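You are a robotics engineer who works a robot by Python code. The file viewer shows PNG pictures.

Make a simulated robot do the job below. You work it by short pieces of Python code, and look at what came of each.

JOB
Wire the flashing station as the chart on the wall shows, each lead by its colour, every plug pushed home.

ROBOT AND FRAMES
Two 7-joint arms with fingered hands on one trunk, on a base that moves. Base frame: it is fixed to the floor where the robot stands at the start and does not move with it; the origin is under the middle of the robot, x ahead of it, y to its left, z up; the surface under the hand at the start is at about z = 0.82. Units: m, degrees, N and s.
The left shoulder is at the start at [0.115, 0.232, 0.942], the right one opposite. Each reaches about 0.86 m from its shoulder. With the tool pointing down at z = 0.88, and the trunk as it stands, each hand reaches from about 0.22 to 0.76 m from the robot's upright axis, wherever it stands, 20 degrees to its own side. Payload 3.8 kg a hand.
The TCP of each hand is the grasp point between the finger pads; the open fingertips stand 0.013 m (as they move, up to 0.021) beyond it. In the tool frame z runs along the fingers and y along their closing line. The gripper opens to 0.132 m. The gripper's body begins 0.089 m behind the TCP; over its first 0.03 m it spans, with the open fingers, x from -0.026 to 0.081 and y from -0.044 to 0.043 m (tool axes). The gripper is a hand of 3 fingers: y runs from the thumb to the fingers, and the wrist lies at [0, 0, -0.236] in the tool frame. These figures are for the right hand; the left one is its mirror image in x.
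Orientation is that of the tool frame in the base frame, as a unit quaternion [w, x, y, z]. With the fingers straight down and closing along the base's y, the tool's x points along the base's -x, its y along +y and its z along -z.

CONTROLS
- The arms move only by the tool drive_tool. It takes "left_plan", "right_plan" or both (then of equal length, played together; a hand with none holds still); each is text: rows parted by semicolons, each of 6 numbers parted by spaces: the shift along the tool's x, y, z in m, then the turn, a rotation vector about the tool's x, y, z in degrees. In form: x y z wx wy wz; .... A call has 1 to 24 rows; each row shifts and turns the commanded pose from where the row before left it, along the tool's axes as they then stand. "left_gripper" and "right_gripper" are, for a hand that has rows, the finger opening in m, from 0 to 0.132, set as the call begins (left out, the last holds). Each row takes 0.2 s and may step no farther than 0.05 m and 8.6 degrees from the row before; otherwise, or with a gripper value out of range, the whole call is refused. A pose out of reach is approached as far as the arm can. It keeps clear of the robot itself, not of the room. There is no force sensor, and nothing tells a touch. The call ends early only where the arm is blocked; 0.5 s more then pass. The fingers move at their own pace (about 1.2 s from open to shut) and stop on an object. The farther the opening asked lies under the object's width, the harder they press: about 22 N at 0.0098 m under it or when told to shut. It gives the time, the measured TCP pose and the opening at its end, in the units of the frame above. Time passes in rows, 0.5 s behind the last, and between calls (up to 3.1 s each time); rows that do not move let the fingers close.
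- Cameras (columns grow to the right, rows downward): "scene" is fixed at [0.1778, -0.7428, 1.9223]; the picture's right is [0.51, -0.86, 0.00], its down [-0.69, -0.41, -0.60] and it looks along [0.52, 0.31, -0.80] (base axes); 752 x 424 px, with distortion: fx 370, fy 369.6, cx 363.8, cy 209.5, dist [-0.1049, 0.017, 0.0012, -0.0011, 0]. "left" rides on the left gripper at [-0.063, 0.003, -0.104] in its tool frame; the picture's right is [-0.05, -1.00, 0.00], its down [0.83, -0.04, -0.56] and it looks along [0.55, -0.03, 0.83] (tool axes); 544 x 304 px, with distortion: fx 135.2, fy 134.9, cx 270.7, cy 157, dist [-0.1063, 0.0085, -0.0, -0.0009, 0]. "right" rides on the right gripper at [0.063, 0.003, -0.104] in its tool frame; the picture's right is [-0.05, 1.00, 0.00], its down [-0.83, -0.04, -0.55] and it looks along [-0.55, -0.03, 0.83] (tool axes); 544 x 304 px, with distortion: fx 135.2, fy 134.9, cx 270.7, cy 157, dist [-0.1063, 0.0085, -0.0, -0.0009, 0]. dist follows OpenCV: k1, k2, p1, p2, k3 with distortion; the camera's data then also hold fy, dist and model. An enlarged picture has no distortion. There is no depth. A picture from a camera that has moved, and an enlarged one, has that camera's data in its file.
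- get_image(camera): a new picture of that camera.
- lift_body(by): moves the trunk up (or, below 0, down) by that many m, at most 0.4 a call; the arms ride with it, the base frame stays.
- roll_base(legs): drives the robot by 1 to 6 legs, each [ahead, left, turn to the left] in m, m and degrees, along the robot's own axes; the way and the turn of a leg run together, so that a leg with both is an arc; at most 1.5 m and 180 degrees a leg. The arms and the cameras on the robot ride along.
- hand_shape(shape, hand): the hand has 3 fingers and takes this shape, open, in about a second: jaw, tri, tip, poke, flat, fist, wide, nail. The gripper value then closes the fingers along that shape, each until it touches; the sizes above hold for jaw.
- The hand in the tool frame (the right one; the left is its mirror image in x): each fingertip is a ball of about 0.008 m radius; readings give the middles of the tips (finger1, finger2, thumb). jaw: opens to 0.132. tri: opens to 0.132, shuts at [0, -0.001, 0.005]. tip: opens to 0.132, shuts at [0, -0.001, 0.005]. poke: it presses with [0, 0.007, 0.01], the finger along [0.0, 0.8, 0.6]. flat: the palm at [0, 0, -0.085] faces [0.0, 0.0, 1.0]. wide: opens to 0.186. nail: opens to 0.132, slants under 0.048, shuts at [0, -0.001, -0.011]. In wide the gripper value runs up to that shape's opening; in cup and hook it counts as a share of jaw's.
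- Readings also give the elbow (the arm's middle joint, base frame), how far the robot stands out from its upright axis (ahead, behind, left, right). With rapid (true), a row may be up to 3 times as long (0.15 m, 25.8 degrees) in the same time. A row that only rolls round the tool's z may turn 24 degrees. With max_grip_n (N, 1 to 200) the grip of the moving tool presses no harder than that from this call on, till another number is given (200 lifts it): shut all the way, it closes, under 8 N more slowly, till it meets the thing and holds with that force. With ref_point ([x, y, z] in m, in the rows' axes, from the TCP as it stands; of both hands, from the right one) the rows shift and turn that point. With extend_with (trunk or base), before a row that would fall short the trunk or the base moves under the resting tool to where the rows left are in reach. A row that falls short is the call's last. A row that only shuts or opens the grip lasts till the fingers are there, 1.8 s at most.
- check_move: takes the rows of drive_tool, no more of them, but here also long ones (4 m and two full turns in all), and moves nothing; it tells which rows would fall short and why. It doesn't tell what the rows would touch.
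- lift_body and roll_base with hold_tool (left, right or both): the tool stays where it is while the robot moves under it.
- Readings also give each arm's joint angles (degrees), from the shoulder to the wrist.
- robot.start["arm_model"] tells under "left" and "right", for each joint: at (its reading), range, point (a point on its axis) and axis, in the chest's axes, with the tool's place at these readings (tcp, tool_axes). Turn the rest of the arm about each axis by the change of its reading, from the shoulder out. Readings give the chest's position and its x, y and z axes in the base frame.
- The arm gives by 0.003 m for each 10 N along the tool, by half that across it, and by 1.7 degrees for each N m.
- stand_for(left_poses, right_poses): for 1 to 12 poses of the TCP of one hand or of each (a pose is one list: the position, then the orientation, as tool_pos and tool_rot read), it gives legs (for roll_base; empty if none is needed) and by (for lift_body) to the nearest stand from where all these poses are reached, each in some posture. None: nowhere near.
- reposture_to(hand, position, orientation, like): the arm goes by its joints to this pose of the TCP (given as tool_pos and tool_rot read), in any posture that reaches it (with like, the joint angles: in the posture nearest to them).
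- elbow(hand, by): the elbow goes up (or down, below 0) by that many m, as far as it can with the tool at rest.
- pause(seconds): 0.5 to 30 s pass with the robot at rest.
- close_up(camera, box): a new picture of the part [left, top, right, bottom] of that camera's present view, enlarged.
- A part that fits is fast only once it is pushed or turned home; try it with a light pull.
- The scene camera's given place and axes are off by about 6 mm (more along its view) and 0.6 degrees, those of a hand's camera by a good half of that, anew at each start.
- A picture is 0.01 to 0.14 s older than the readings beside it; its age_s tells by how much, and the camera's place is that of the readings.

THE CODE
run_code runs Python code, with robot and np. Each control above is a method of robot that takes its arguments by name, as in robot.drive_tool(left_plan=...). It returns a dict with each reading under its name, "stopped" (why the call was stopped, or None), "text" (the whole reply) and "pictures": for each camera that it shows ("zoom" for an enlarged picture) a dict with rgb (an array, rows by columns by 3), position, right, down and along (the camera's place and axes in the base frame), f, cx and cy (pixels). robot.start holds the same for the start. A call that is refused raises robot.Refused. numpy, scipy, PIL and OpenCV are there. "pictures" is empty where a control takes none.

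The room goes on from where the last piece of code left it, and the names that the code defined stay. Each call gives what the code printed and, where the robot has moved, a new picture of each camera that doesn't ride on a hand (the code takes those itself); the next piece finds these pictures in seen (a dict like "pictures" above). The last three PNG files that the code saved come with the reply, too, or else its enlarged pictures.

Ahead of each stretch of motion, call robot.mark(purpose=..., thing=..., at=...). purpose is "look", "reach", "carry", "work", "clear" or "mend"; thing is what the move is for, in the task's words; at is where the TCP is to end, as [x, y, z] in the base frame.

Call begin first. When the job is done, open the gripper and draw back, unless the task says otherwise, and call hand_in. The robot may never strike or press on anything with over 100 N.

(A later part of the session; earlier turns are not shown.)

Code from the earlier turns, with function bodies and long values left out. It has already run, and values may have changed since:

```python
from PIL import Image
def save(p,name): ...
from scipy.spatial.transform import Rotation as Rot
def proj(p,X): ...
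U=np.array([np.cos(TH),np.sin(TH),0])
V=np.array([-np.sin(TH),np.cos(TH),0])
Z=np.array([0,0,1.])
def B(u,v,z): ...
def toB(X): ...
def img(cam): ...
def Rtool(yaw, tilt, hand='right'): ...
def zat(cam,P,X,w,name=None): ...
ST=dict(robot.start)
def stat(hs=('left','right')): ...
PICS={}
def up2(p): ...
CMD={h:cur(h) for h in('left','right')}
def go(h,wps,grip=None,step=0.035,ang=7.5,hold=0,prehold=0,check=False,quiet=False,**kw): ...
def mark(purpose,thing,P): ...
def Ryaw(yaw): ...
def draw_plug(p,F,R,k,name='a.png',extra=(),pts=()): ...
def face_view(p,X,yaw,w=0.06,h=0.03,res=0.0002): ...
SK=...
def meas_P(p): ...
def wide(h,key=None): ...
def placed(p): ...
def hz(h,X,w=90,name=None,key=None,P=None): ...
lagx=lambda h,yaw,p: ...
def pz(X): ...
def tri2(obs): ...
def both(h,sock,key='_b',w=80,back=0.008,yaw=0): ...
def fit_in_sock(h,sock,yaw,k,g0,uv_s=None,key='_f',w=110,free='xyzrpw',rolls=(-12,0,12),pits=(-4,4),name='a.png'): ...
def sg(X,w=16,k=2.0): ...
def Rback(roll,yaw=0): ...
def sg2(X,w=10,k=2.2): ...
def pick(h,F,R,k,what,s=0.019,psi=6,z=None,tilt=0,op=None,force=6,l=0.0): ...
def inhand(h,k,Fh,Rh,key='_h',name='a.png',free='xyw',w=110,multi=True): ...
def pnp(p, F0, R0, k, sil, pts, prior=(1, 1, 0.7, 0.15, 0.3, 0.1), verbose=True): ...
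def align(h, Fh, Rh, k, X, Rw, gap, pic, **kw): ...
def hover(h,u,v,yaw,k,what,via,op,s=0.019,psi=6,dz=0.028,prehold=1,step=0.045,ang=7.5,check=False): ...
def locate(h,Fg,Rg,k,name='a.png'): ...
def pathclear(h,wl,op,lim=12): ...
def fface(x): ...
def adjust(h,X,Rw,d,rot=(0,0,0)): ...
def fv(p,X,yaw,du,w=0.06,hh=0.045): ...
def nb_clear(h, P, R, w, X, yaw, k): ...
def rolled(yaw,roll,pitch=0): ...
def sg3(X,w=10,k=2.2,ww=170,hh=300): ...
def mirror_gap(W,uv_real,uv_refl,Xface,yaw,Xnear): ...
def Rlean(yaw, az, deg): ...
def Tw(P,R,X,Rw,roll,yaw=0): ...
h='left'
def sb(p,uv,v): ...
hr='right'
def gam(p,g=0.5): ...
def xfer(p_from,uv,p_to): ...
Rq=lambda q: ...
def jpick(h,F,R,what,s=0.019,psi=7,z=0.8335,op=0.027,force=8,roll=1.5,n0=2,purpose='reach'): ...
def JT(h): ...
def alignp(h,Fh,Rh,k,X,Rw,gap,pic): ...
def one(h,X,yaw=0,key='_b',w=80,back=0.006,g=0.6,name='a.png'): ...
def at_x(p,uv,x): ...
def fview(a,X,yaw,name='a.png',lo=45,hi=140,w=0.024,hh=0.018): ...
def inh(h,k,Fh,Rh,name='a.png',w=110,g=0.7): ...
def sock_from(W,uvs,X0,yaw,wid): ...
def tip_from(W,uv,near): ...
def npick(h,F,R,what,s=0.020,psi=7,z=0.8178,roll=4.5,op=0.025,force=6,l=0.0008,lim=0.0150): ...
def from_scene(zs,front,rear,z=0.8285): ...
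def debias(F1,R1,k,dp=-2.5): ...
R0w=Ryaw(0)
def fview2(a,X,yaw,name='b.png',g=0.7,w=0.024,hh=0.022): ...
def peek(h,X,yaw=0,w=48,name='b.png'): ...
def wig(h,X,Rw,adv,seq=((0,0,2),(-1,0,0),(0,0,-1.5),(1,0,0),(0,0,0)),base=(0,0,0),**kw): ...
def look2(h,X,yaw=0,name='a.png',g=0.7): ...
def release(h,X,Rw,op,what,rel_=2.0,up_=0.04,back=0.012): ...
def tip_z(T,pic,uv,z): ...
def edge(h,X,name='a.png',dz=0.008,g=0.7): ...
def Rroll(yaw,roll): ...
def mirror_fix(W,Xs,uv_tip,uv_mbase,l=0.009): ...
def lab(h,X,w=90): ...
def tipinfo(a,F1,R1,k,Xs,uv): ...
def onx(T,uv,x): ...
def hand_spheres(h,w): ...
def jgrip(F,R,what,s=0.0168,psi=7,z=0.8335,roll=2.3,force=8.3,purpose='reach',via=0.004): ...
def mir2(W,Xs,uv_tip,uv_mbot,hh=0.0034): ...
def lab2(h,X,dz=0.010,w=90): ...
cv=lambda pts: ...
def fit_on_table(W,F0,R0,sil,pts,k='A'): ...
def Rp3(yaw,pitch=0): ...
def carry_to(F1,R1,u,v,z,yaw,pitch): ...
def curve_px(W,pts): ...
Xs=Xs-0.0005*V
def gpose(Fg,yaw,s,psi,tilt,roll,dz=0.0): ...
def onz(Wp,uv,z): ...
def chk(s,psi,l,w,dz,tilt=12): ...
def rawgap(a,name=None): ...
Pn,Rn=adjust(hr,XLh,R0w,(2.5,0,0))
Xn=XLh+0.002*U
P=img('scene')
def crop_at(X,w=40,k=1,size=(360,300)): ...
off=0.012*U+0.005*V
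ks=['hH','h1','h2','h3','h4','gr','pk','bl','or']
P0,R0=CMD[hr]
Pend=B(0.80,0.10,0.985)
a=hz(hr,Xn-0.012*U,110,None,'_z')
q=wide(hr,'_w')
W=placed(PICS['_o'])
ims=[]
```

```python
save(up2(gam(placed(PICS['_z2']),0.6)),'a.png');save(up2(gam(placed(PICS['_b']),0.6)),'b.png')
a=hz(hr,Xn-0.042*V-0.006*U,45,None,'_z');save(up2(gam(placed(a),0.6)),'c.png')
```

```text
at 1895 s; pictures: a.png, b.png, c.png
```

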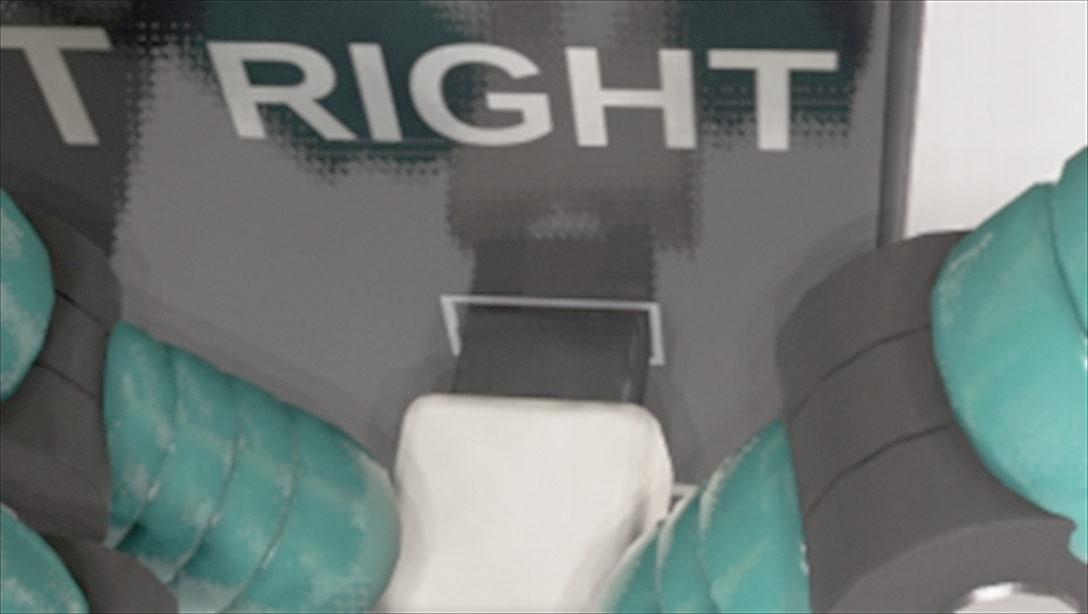

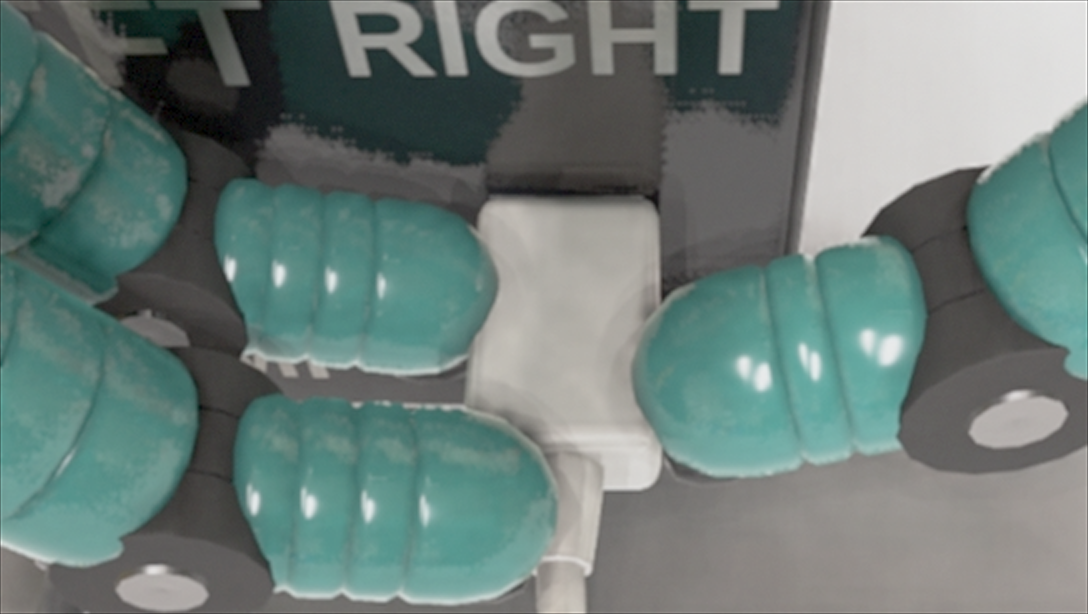

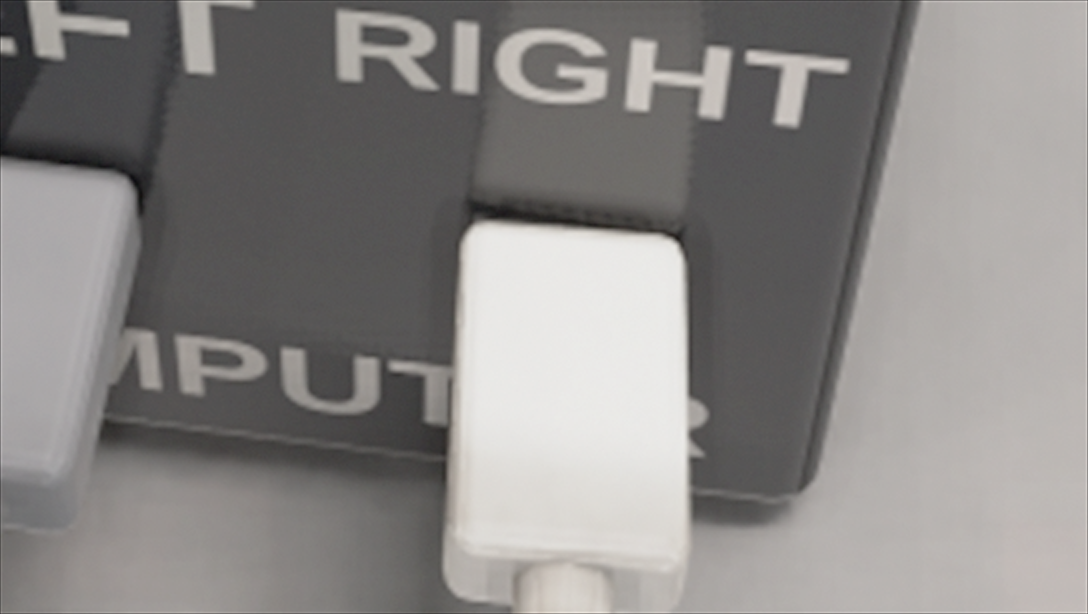

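```python
XW=Xn-0.042*V+0.0005*U-0.0004*Z
Pw=Pn+0.0008*V-0.042*V+0.0003*U-0.0005*Z
Rw_=Rot.from_rotvec(Z*np.radians(-1.0)).as_matrix()@Rn
print([nb_clear(hr,Pw,Rw_,w,X,y,'A') for w in(0.021,) for X,y in((Xn,0.3),(XW,1.8))])
mark('work','white lead, plug at COMPUTER RIGHT: press home',Pw)
go(hr,[(Pw+0.04*Z-0.006*U,Rw_),(Pw+0.012*Z-0.002*U,Rw_)],grip=0.021,step=0.018,hold=1)
a=hz(hr,XW-0.012*U,110,None,'_z');W=placed(a);W2=up2(W);Wg=gam(W,0.7)
draw_plug(up2(Wg),XW-0.0008*U,Ryaw(1.8),'A','a.png');print(toB(meas_P(a)-a['cmd'][0])*1e3,np.round(np.array(ST[hr+'_fingertips'])*1e3,1).tolist())
```

```text
[np.float64(3.8), np.float64(2.8)]
right [0.7976 0.5624 0.8747] [11.02 12.75  2.76] w 0.019 q [126, 8, -78, 78, 84, -85, 5]
   off cmd mm [ 0.9 -2.3 -1.2] deg [ 0.35 -0.32  0.19]
[ 1.54889015 -1.85636827 -1.16058858] [[12.3, 18.3, 4.4], [-12.0, 17.7, 5.4], [0.6, -18.1, 3.7]]
at 1899 s; pictures: scene, a.png
```

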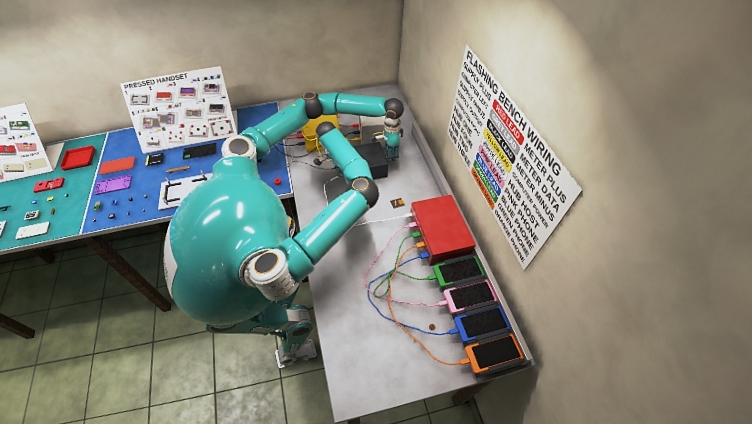

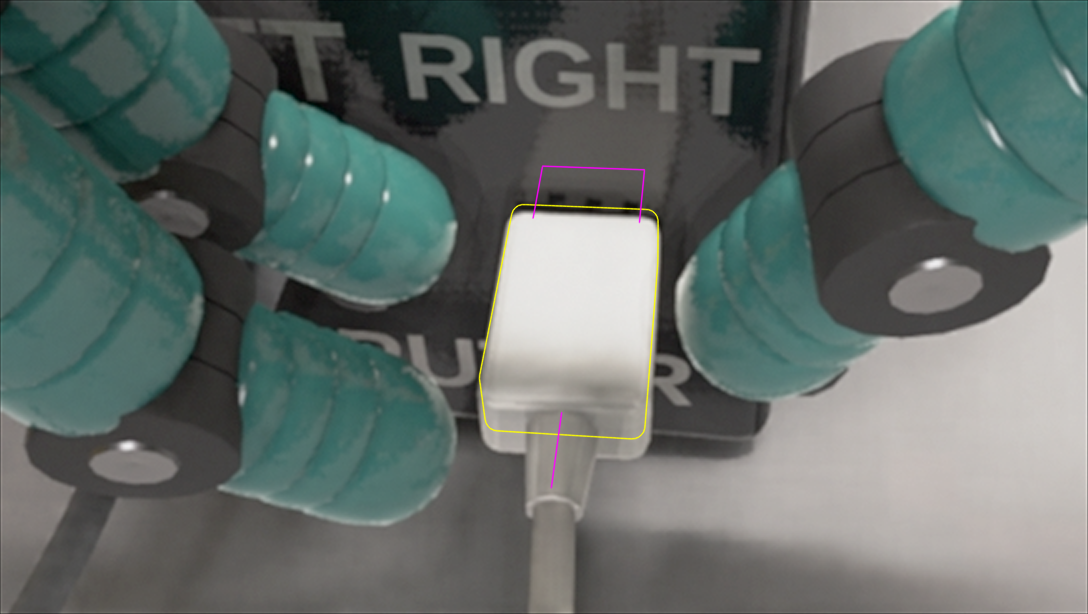

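```python
XW=XW-0.001*U
Pw2=Pw-0.0014*U-0.0002*Z
go(hr,[(Pw2+0.005*Z,Rw_),(Pw2,Rw_)],step=0.012,hold=1)
b0=hz(hr,XW+0.006*Z,60,None,'_z');print(lagx(hr,0,b0)*1e3)
go(hr,[],grip=0.0,hold=1,max_grip_n=16,quiet=True)
print(np.round(np.array(ST[hr+'_fingertips'])*1e3,1).tolist())
a=hz(hr,XW-0.014*U,120,None,'_z');save(up2(gam(placed(a),0.7)),'a.png')
b1=hz(hr,XW+0.006*Z,60,None,'_z');print(lagx(hr,0,b1)*1e3)
Image.fromarray(np.hstack([up2(gam(placed(x),0.6))['rgb'][:,280:830] for x in(b0,b1)])).save('b.png')
```

```text
right [0.7992 0.5636 0.8627] [11.15 12.64  2.71] w 0.0196 q [125, 8, -79, 78, 83, -85, 6]
   off cmd mm [ 1.9 -1.2 -1. ] deg [ 0.28 -0.22  0.33]
-1.717099234265733
[[12.1, 10.8, 6.4], [-12.1, 13.3, 5.2], [0.0, -15.3, 3.3]]
-1.2293418027320384
at 1907 s; pictures: scene, a.png, b.png
```

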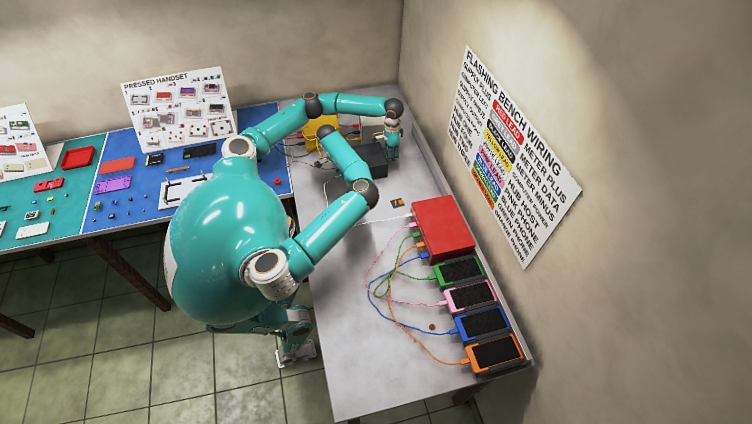

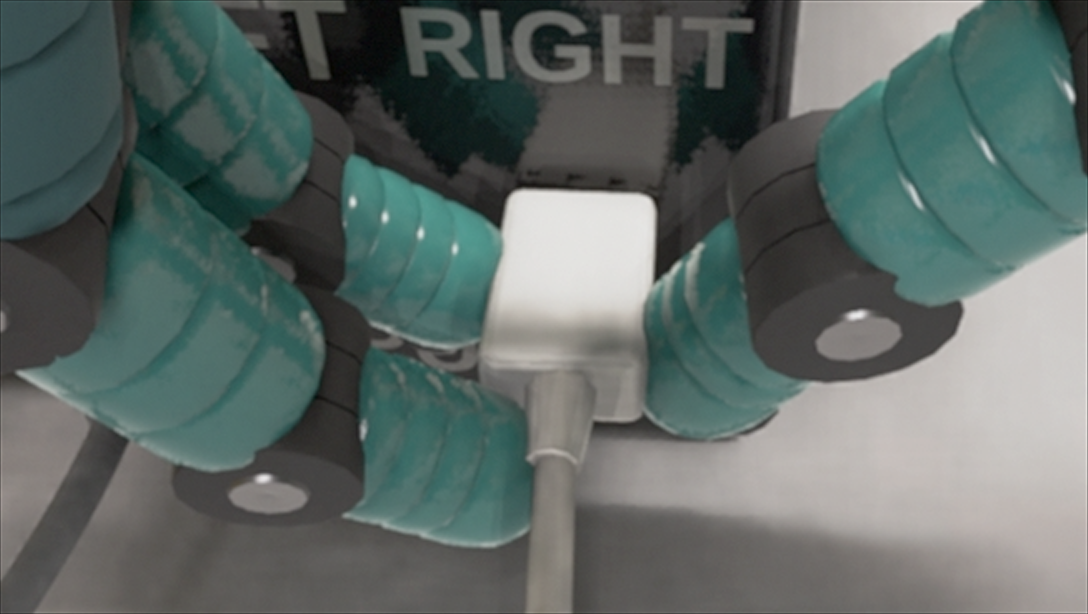

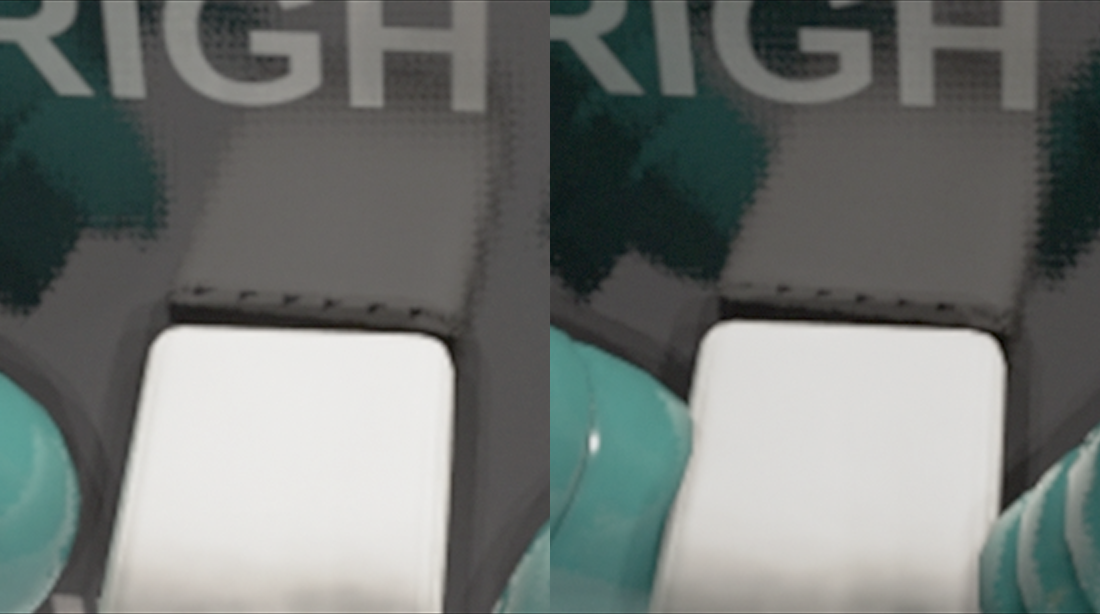

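```python
wig(hr,XW,R0w,7.0,seq=((0,0,-0.5),(0,0,-2),(-1,0,-1),(0,0,0.3),(1,0,-1),(0,0,-1.2)))
b2=hz(hr,XW+0.006*Z,60,None,'_z');print(lagx(hr,0,b2)*1e3,np.round(np.array(ST[hr+'_fingertips'])*1e3,1).tolist())
Image.fromarray(np.hstack([up2(gam(placed(x),0.6))['rgb'][:,280:830] for x in(b1,b2)])).save('b.png')
a=hz(hr,XW-0.014*U,120,None,'_z');save(up2(gam(placed(a),0.7)),'a.png');stat([h])
```

```text
right [0.7997 0.5636 0.8629] [10.15 12.33  2.61] w 0.0084 q [125, 8, -78, 77, 83, -85, 6]
   off cmd mm [-4.5 -1.7 -0.8] deg [0.12 0.06 0.55]
4.2836097474478265 [[11.7, 10.6, 5.7], [-12.0, 12.8, 5.5], [-0.5, -13.6, 4.1]]
left [0.9912 0.5865 0.8861] [ 0.11  0.15 -0.06] w 0.0 q [107, 54, -65, 71, 89, -96, -58]
at 1914 s; pictures: scene, b.png, a.png
```

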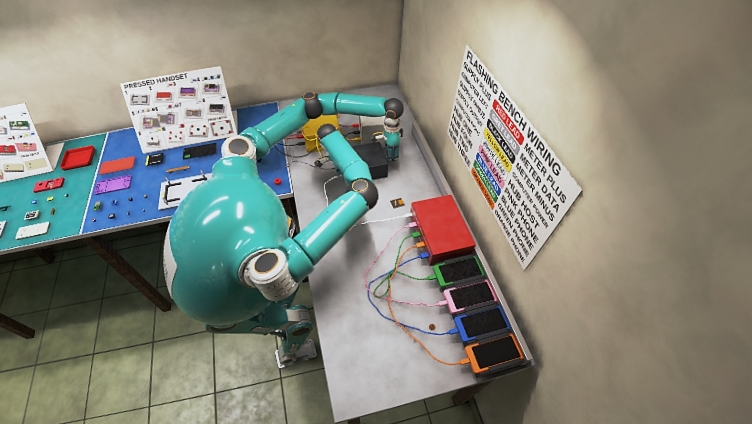

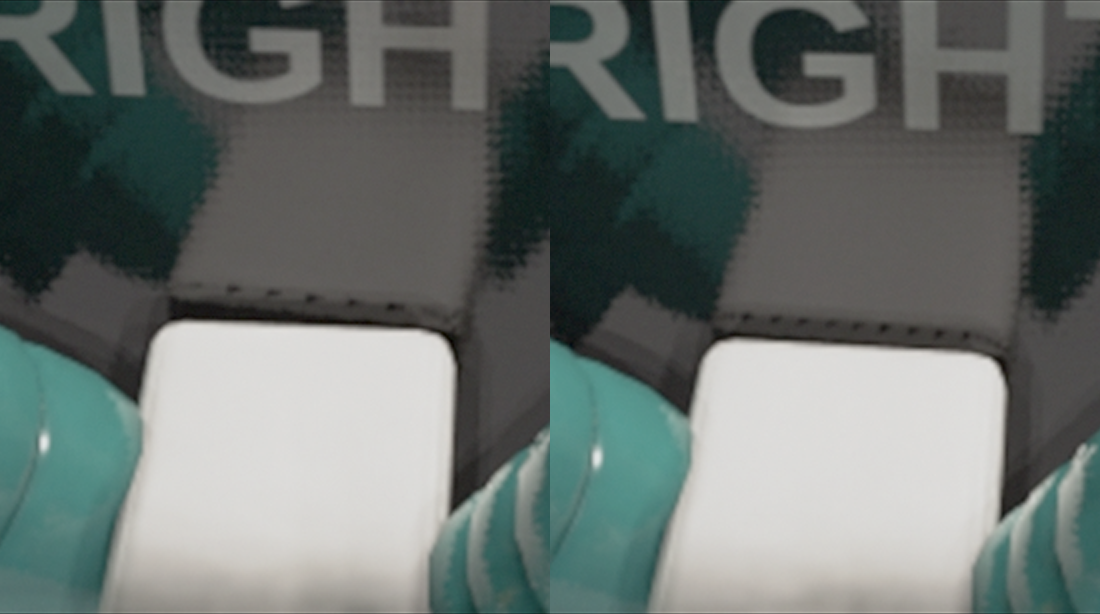

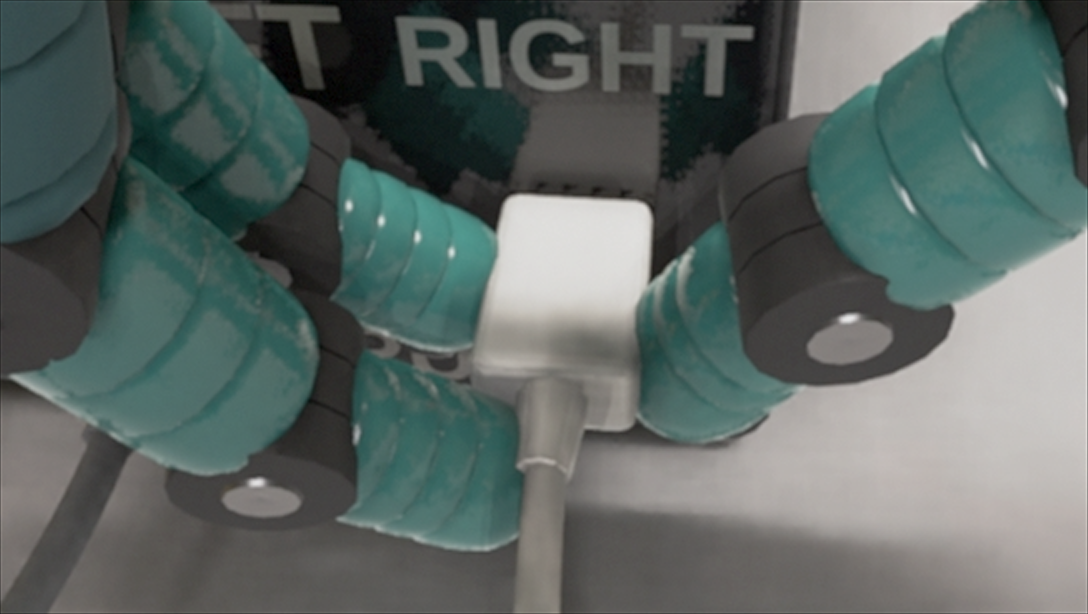

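```python
mark('work','white lead, plug at COMPUTER RIGHT: light pull',CMD[hr][0]-0.009*U)
go(hr,[adjust(hr,XW,R0w,(-9.0,0,0))],step=0.004,hold=1)
b3=hz(hr,XW+0.006*Z,60,None,'_z');print(lagx(hr,0,b3)*1e3,np.round(np.array(ST[hr+'_fingertips'])*1e3,1).tolist())
Image.fromarray(np.hstack([up2(gam(placed(x),0.6))['rgb'][:,280:830] for x in(b2,b3)])).save('b.png')
```

```text
right [0.7981 0.5635 0.862 ] [ 9.79 12.71  2.53] w 0.0084 q [125, 7, -78, 77, 83, -85, 7]
   off cmd mm [ 2.9 -1.8 -1.7] deg [ 0.12 -0.33  0.16]
-3.012169089960787 [[11.7, 10.6, 5.7], [-12.0, 12.8, 5.5], [-0.5, -13.6, 4.1]]
at 1917 s; pictures: scene, b.png
```

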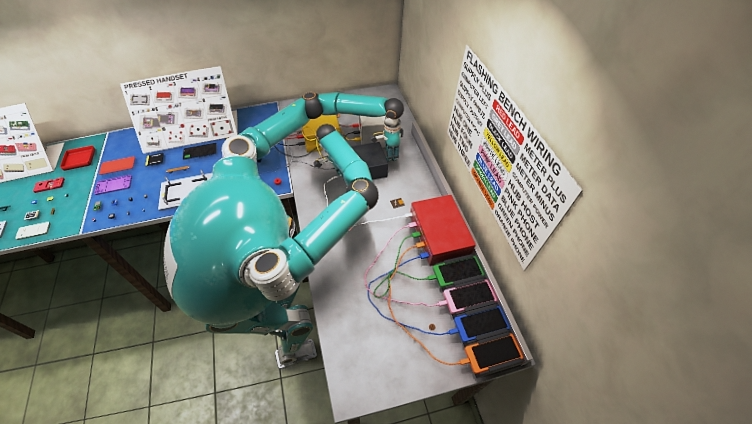

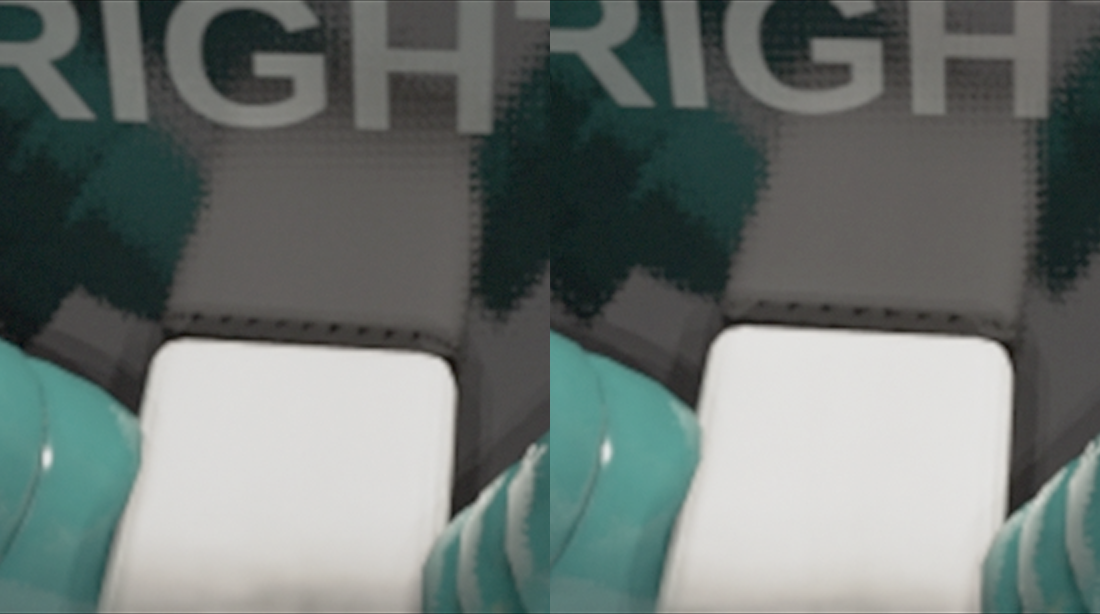

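```python
Pn2,Rn2=adjust(hr,XW,R0w,(1.5,0,0))
mark('clear','white lead, plug at COMPUTER RIGHT',B(0.90,0.24,0.96))
go(hr,[(Pn2,Rn2)],quiet=True)
go(hr,[(Pn2,Rn2)],grip=0.021,quiet=True,hold=1)
go(hr,[(Pn2+0.015*Z-0.001*U,Rn2),(Pn2+0.06*Z-0.008*U,Rn2)],step=0.022,quiet=True)
ims=[]
for dv in(0,-0.042):
    a=hz(hr,Xn+dv*V+0.004*Z,50,None,'_z');W=placed(a)
    im=face_view(W,Xn+0.001*U+dv*V+0.008*Z,0.3,0.026,0.032,0.00005);ims.append((255*(im/255.)**0.6).astype(np.uint8))
Image.fromarray(np.hstack(ims)).save('a.png')
a=hz(hr,Xn-0.012*U-0.02*V,130,None,'_z');save(up2(gam(placed(a),0.6)),'b.png')
```

```text
at 1926 s; pictures: scene, a.png, b.png
```

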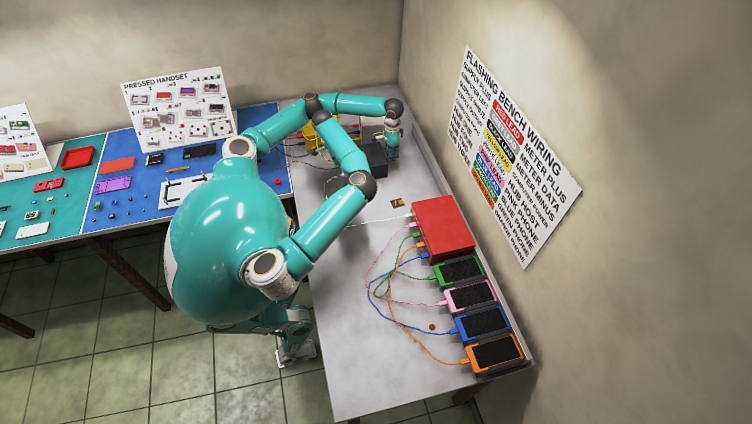

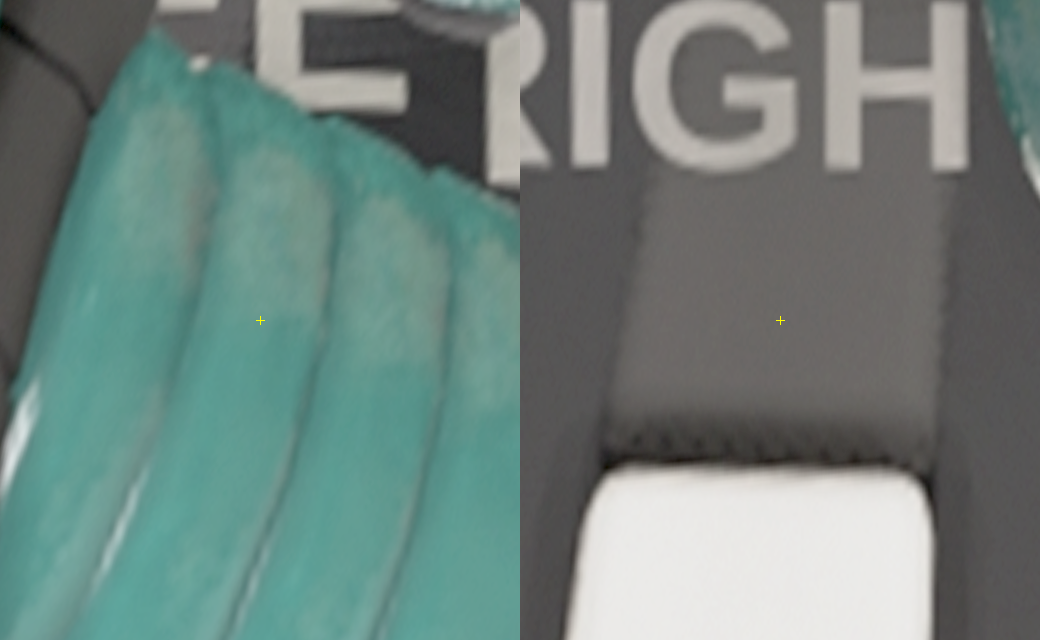

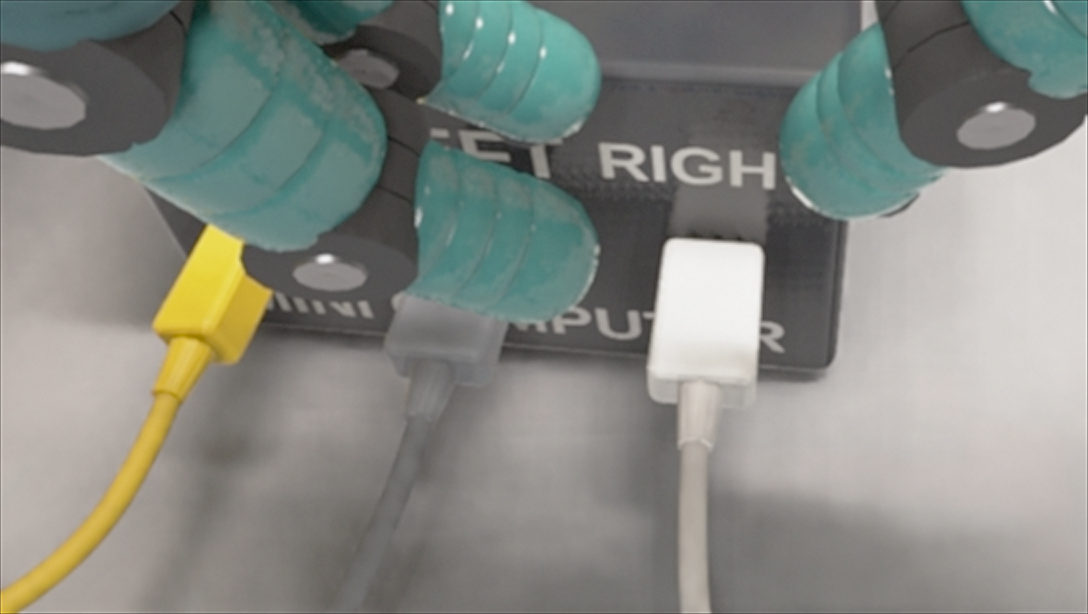

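```python
Rh_=Rtool(2,6,hr)
wl=[(B(0.85,0.42,0.95),Rtool(6,9,hr)),(B(0.935,0.235,0.955),Rh_)]
pathclear(hr,wl,0.132,lim=25)
mark('clear','hub and phone plugs',B(0.90,-0.03,0.98))
go(hr,wl,grip=0.132,step=0.04)
ims=[]
for dv in(0.127,0.084,0.042,0,-0.042):
    X=Xs+dv*V
    a=hz(hr,X+0.004*Z,40,None,'_z');W=placed(a)
    im=face_view(W,X+0.001*U+0.007*Z,0,0.024,0.036,0.00009);ims.append((255*(im/255.)**0.6).astype(np.uint8))
Image.fromarray(np.hstack(ims)).save('a.png')
a=hz(hr,Xs+0.042*V-0.012*U,150,None,'_z');save(up2(gam(placed(a),0.7)),'b.png')
P=img('scene');p=zat('scene',P,B(0.79,0.74,0.86),170,'c.png')
```

```text
right [0.9402 0.2322 0.9531] [2.26 6.37 0.43] w 0.1318 q [117, 63, -68, 104, 96, -96, -15]
   off cmd mm [ 5.2 -2.8 -1.9] deg [ 0.44 -0.35  0.26]
at 1938 s; pictures: scene, a.png, b.png, c.png
```

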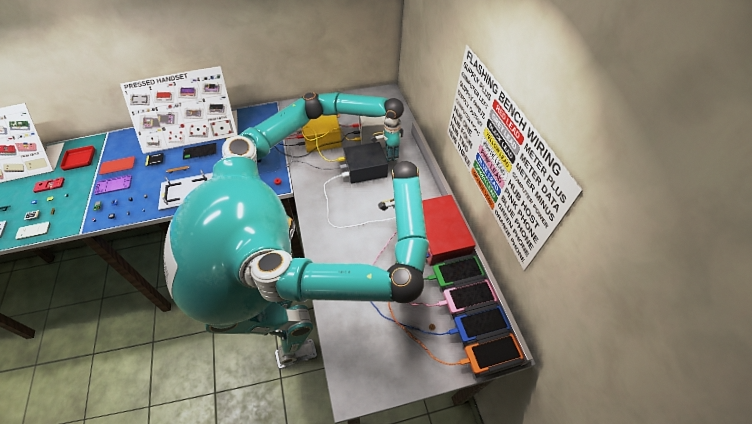

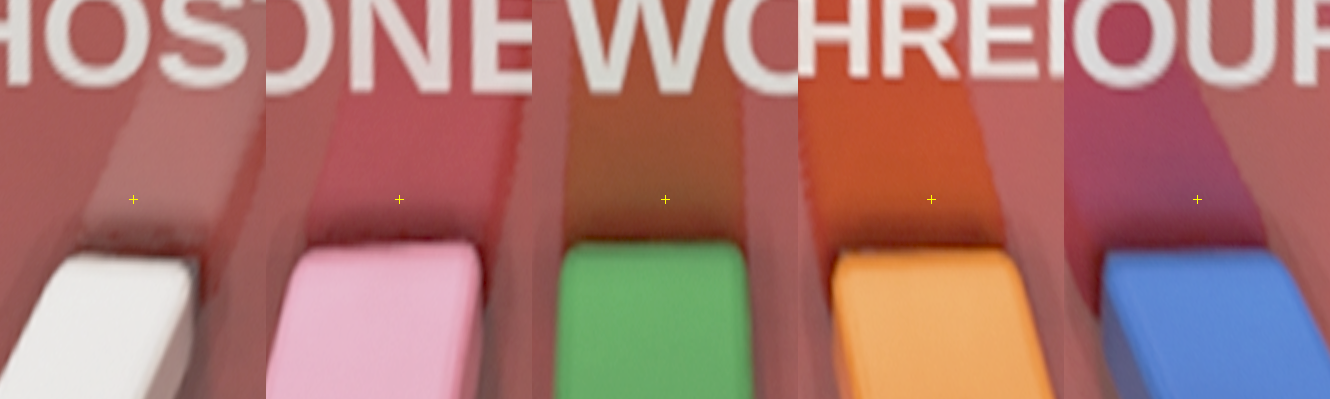

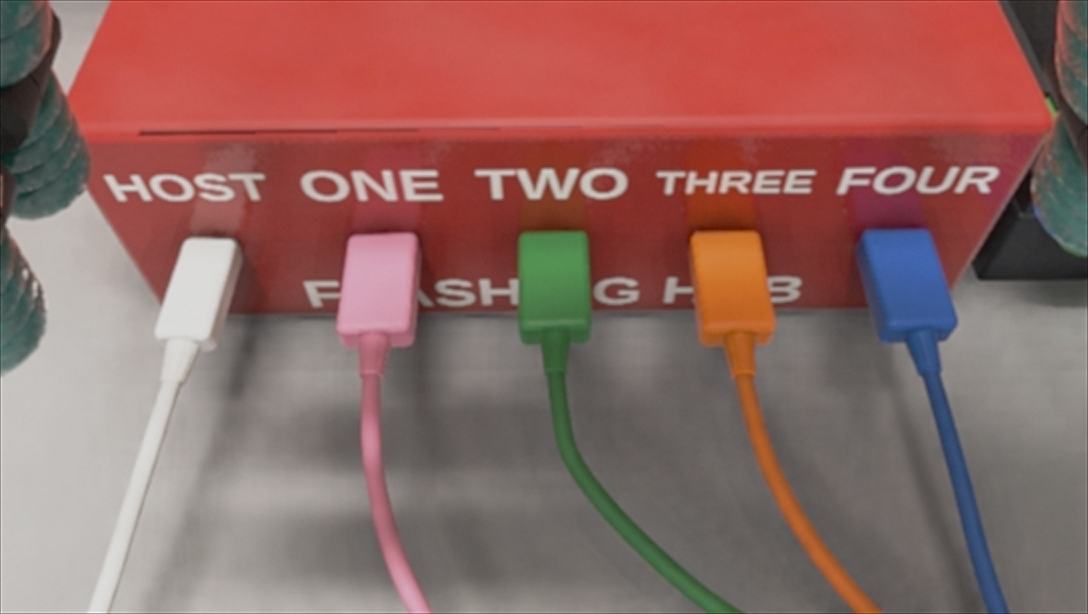

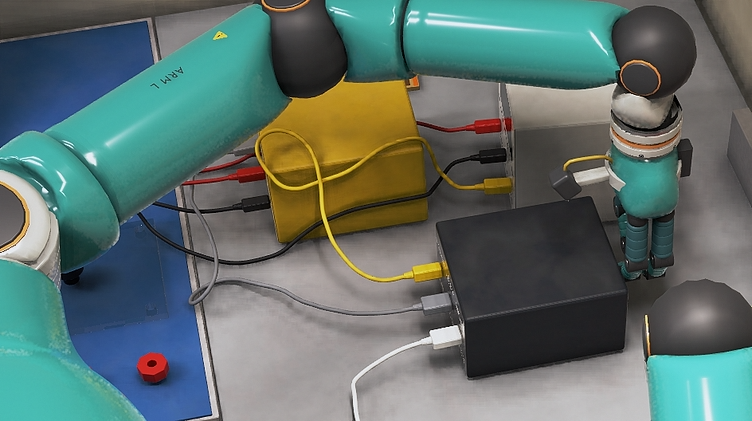

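```python
ims=[]
for dv in(0.127,0.084,0.042,0,-0.042):
    X=Xs+dv*V
    a=hz(hr,X+0.003*Z,24,None,'_z');W=placed(a)
    im=face_view(W,X+0.001*U+0.003*Z+0.001*V,0,0.022,0.016,0.00004);im=(255*np.clip(im/255.*1.3,0,1)**0.75).astype(np.uint8);ims.append(im)
ims.append(np.zeros_like(ims[0]))
Image.fromarray(np.vstack([np.hstack(ims[i:i+2]) for i in(0,2,4)])).save('a.png')
print((toB(W['position']-Xs)*1e3).round(0))
```

```text
[-130.   44.  188.]
at 1946 s; pictures: a.png
```

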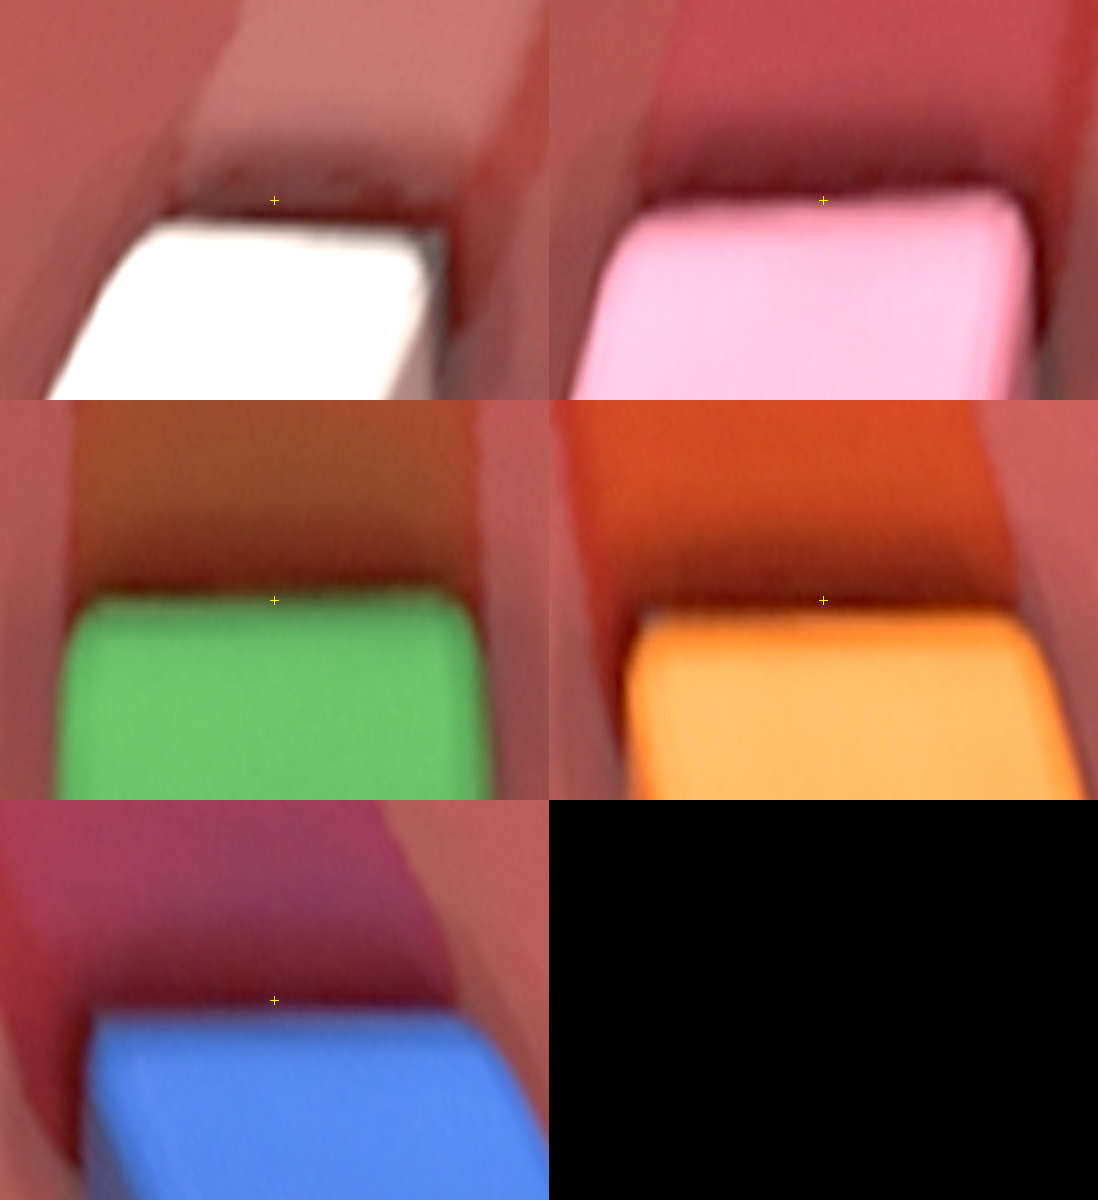

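```python
wl=[(B(0.93,-0.06,0.965),Rtool(2,6,hr))]
go(hr,wl,step=0.04,check=True)
mark('clear','phone plugs',wl[0][0])
go(hr,wl,step=0.04)
ims=[]
for k in('gr','pk','bl','or'):
    X=SK[k]
    a=hz(hr,X-0.008*U,42,None,'_z');ims.append(gam(placed(a),0.8)['rgb'])
Image.fromarray(np.vstack([np.hstack(ims[:2]),np.hstack(ims[2:])])).save('a.png')
a=hz(hr,B(0.985,-0.068,0.86),220,None,'_z');save(up2(gam(placed(a),0.8)),'b.png')
```

```text
8 every row is in reach
right fingertips at the last pose, as now bent (base frame): [[0.652, -0.647, 0.956], [0.67, -0.664, 0.96], [0.559, -0.764, 0.958]]
right [ 0.9319 -0.0618  0.9627] [2.4  6.34 0.16] w 0.1318 q [100, 106, -63, 107, 104, -89, -56]
   off cmd mm [ 1.9 -1.8 -2.3] deg [ 0.18 -0.34  0.4 ]
at 1957 s; pictures: scene, a.png, b.png
```

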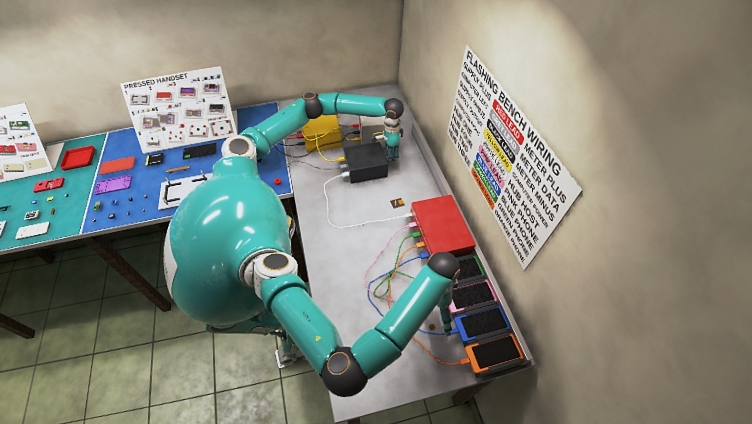

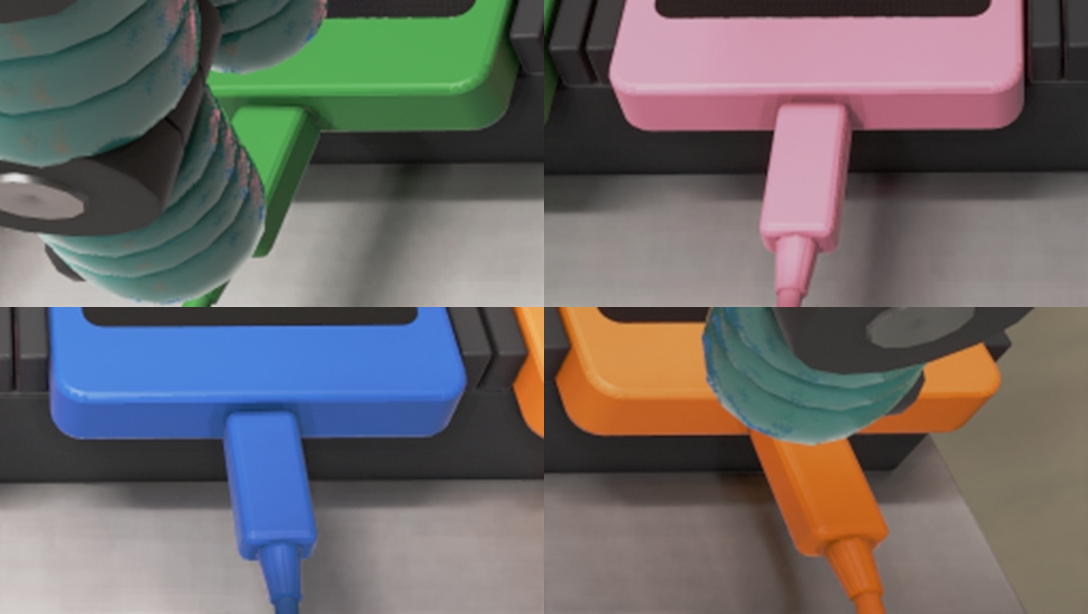

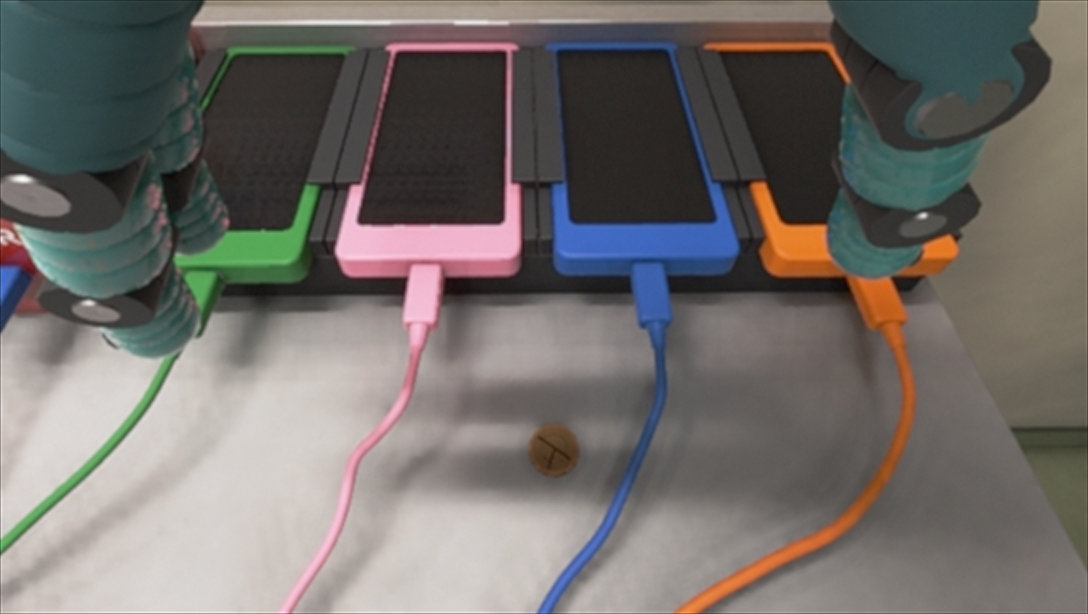

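```python
ims=[]
for k in('gr','pk','bl'):
    X=SK[k]
    a=hz(hr,X+0.002*Z,24,None,'_z');W=placed(a)
    im=face_view(W,X-0.001*U-0.000*Z,0,0.022,0.020,0.00005);ims.append((255*np.clip(im/255.*1.2,0,1)**0.8).astype(np.uint8))
Image.fromarray(np.hstack(ims)).save('a.png')
P=img('scene')
ks=['sP','sM','sO','mD','mP','mM','cP','cL','cR']
ims=[crop_at(SK[k]+off-0.010*U,w=22) for k in ks]
Image.fromarray(np.vstack([np.hstack(ims[i:i+3]) for i in(0,3,6)])).save('b.png')
```

```text
at 1968 s; pictures: a.png, b.png
```

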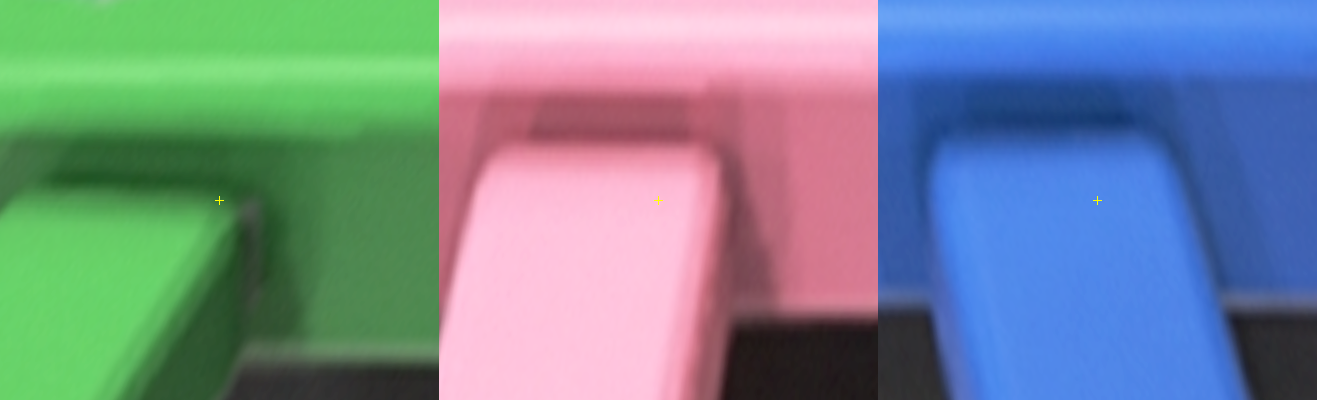

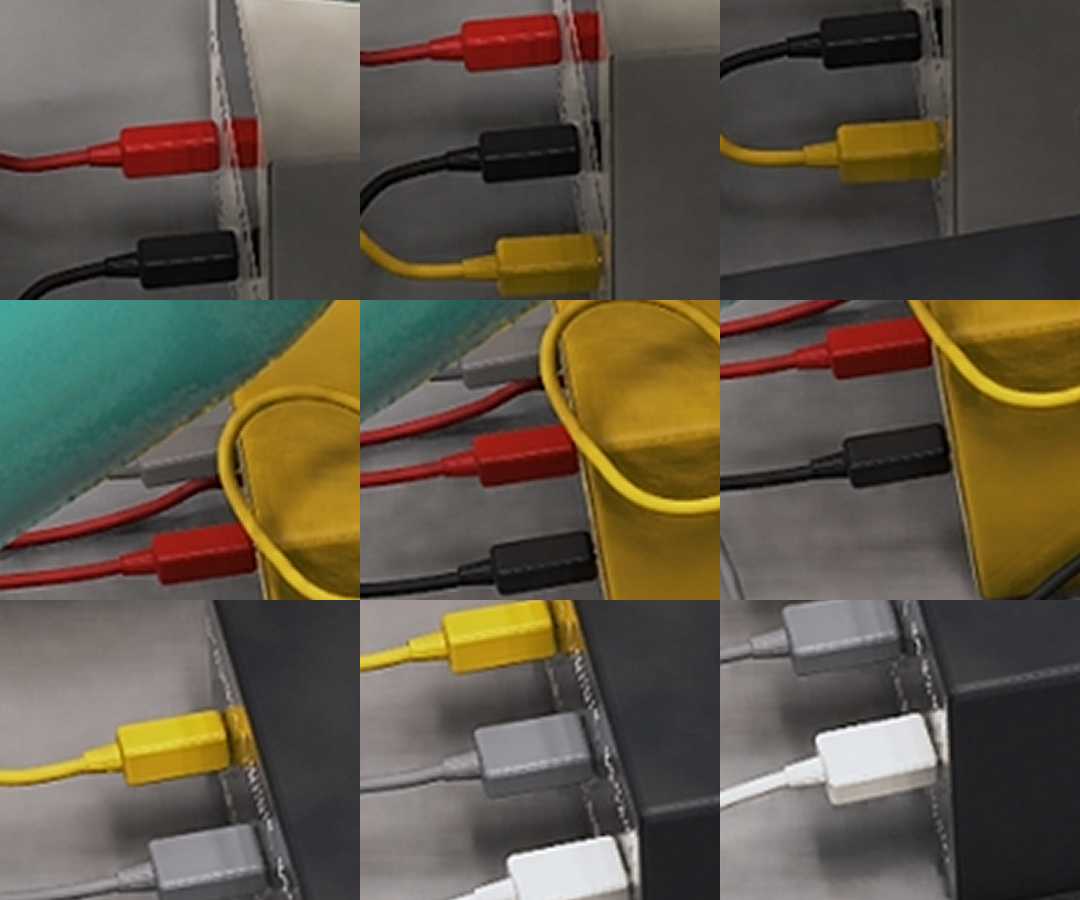

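```python
PL,RL=CMD[h]
wlL1=[(PL+0.008*U,RL),(PL+0.009*U+0.05*Z,RL)]
wlL2=[(B(0.975,0.585,0.99),RL),(B(0.86,0.58,1.02),RL),(B(0.72,0.60,1.03),RL)]
go(h,wlL1+wlL2,step=0.04,check=True)
wlR=[(B(0.88,-0.04,1.0),Rtool(2,4,hr)),(B(0.80,0.0,1.03),Rtool(2,2,hr))]
go(hr,wlR,step=0.03,check=True)
pathclear(h,wlL1+wlL2,0.0,lim=20)
```

```text
12 every row is in reach
left fingertips at the last pose, as now bent (base frame): [[0.924, -0.086, 1.024], [0.939, -0.105, 1.024], [0.933, -0.094, 1.026]]
7 every row is in reach
right fingertips at the last pose, as now bent (base frame): [[0.603, -0.512, 1.021], [0.62, -0.529, 1.023], [0.509, -0.629, 1.023]]
[0.997 0.588 0.887] 0.33 {'computer': (np.float64(-1.6), [-12.0, 20.0, -13.0])}
[0.997 0.588 0.887] 0.67 {'computer': (np.float64(1.1), [-12.0, 20.0, -13.0])}
[0.997 0.588 0.887] 1 {'computer': (np.float64(3.8), [-12.0, 20.0, -13.0])}
[0.998 0.588 0.937] 0.33 {'computer': (np.float64(5.8), [-12.0, 10.0, 1.0])}
[0.998 0.588 0.937] 0.67 {'computer': (np.float64(13.4), [-12.0, 8.0, 4.0])}
at 1971 s; pictures: scene
```

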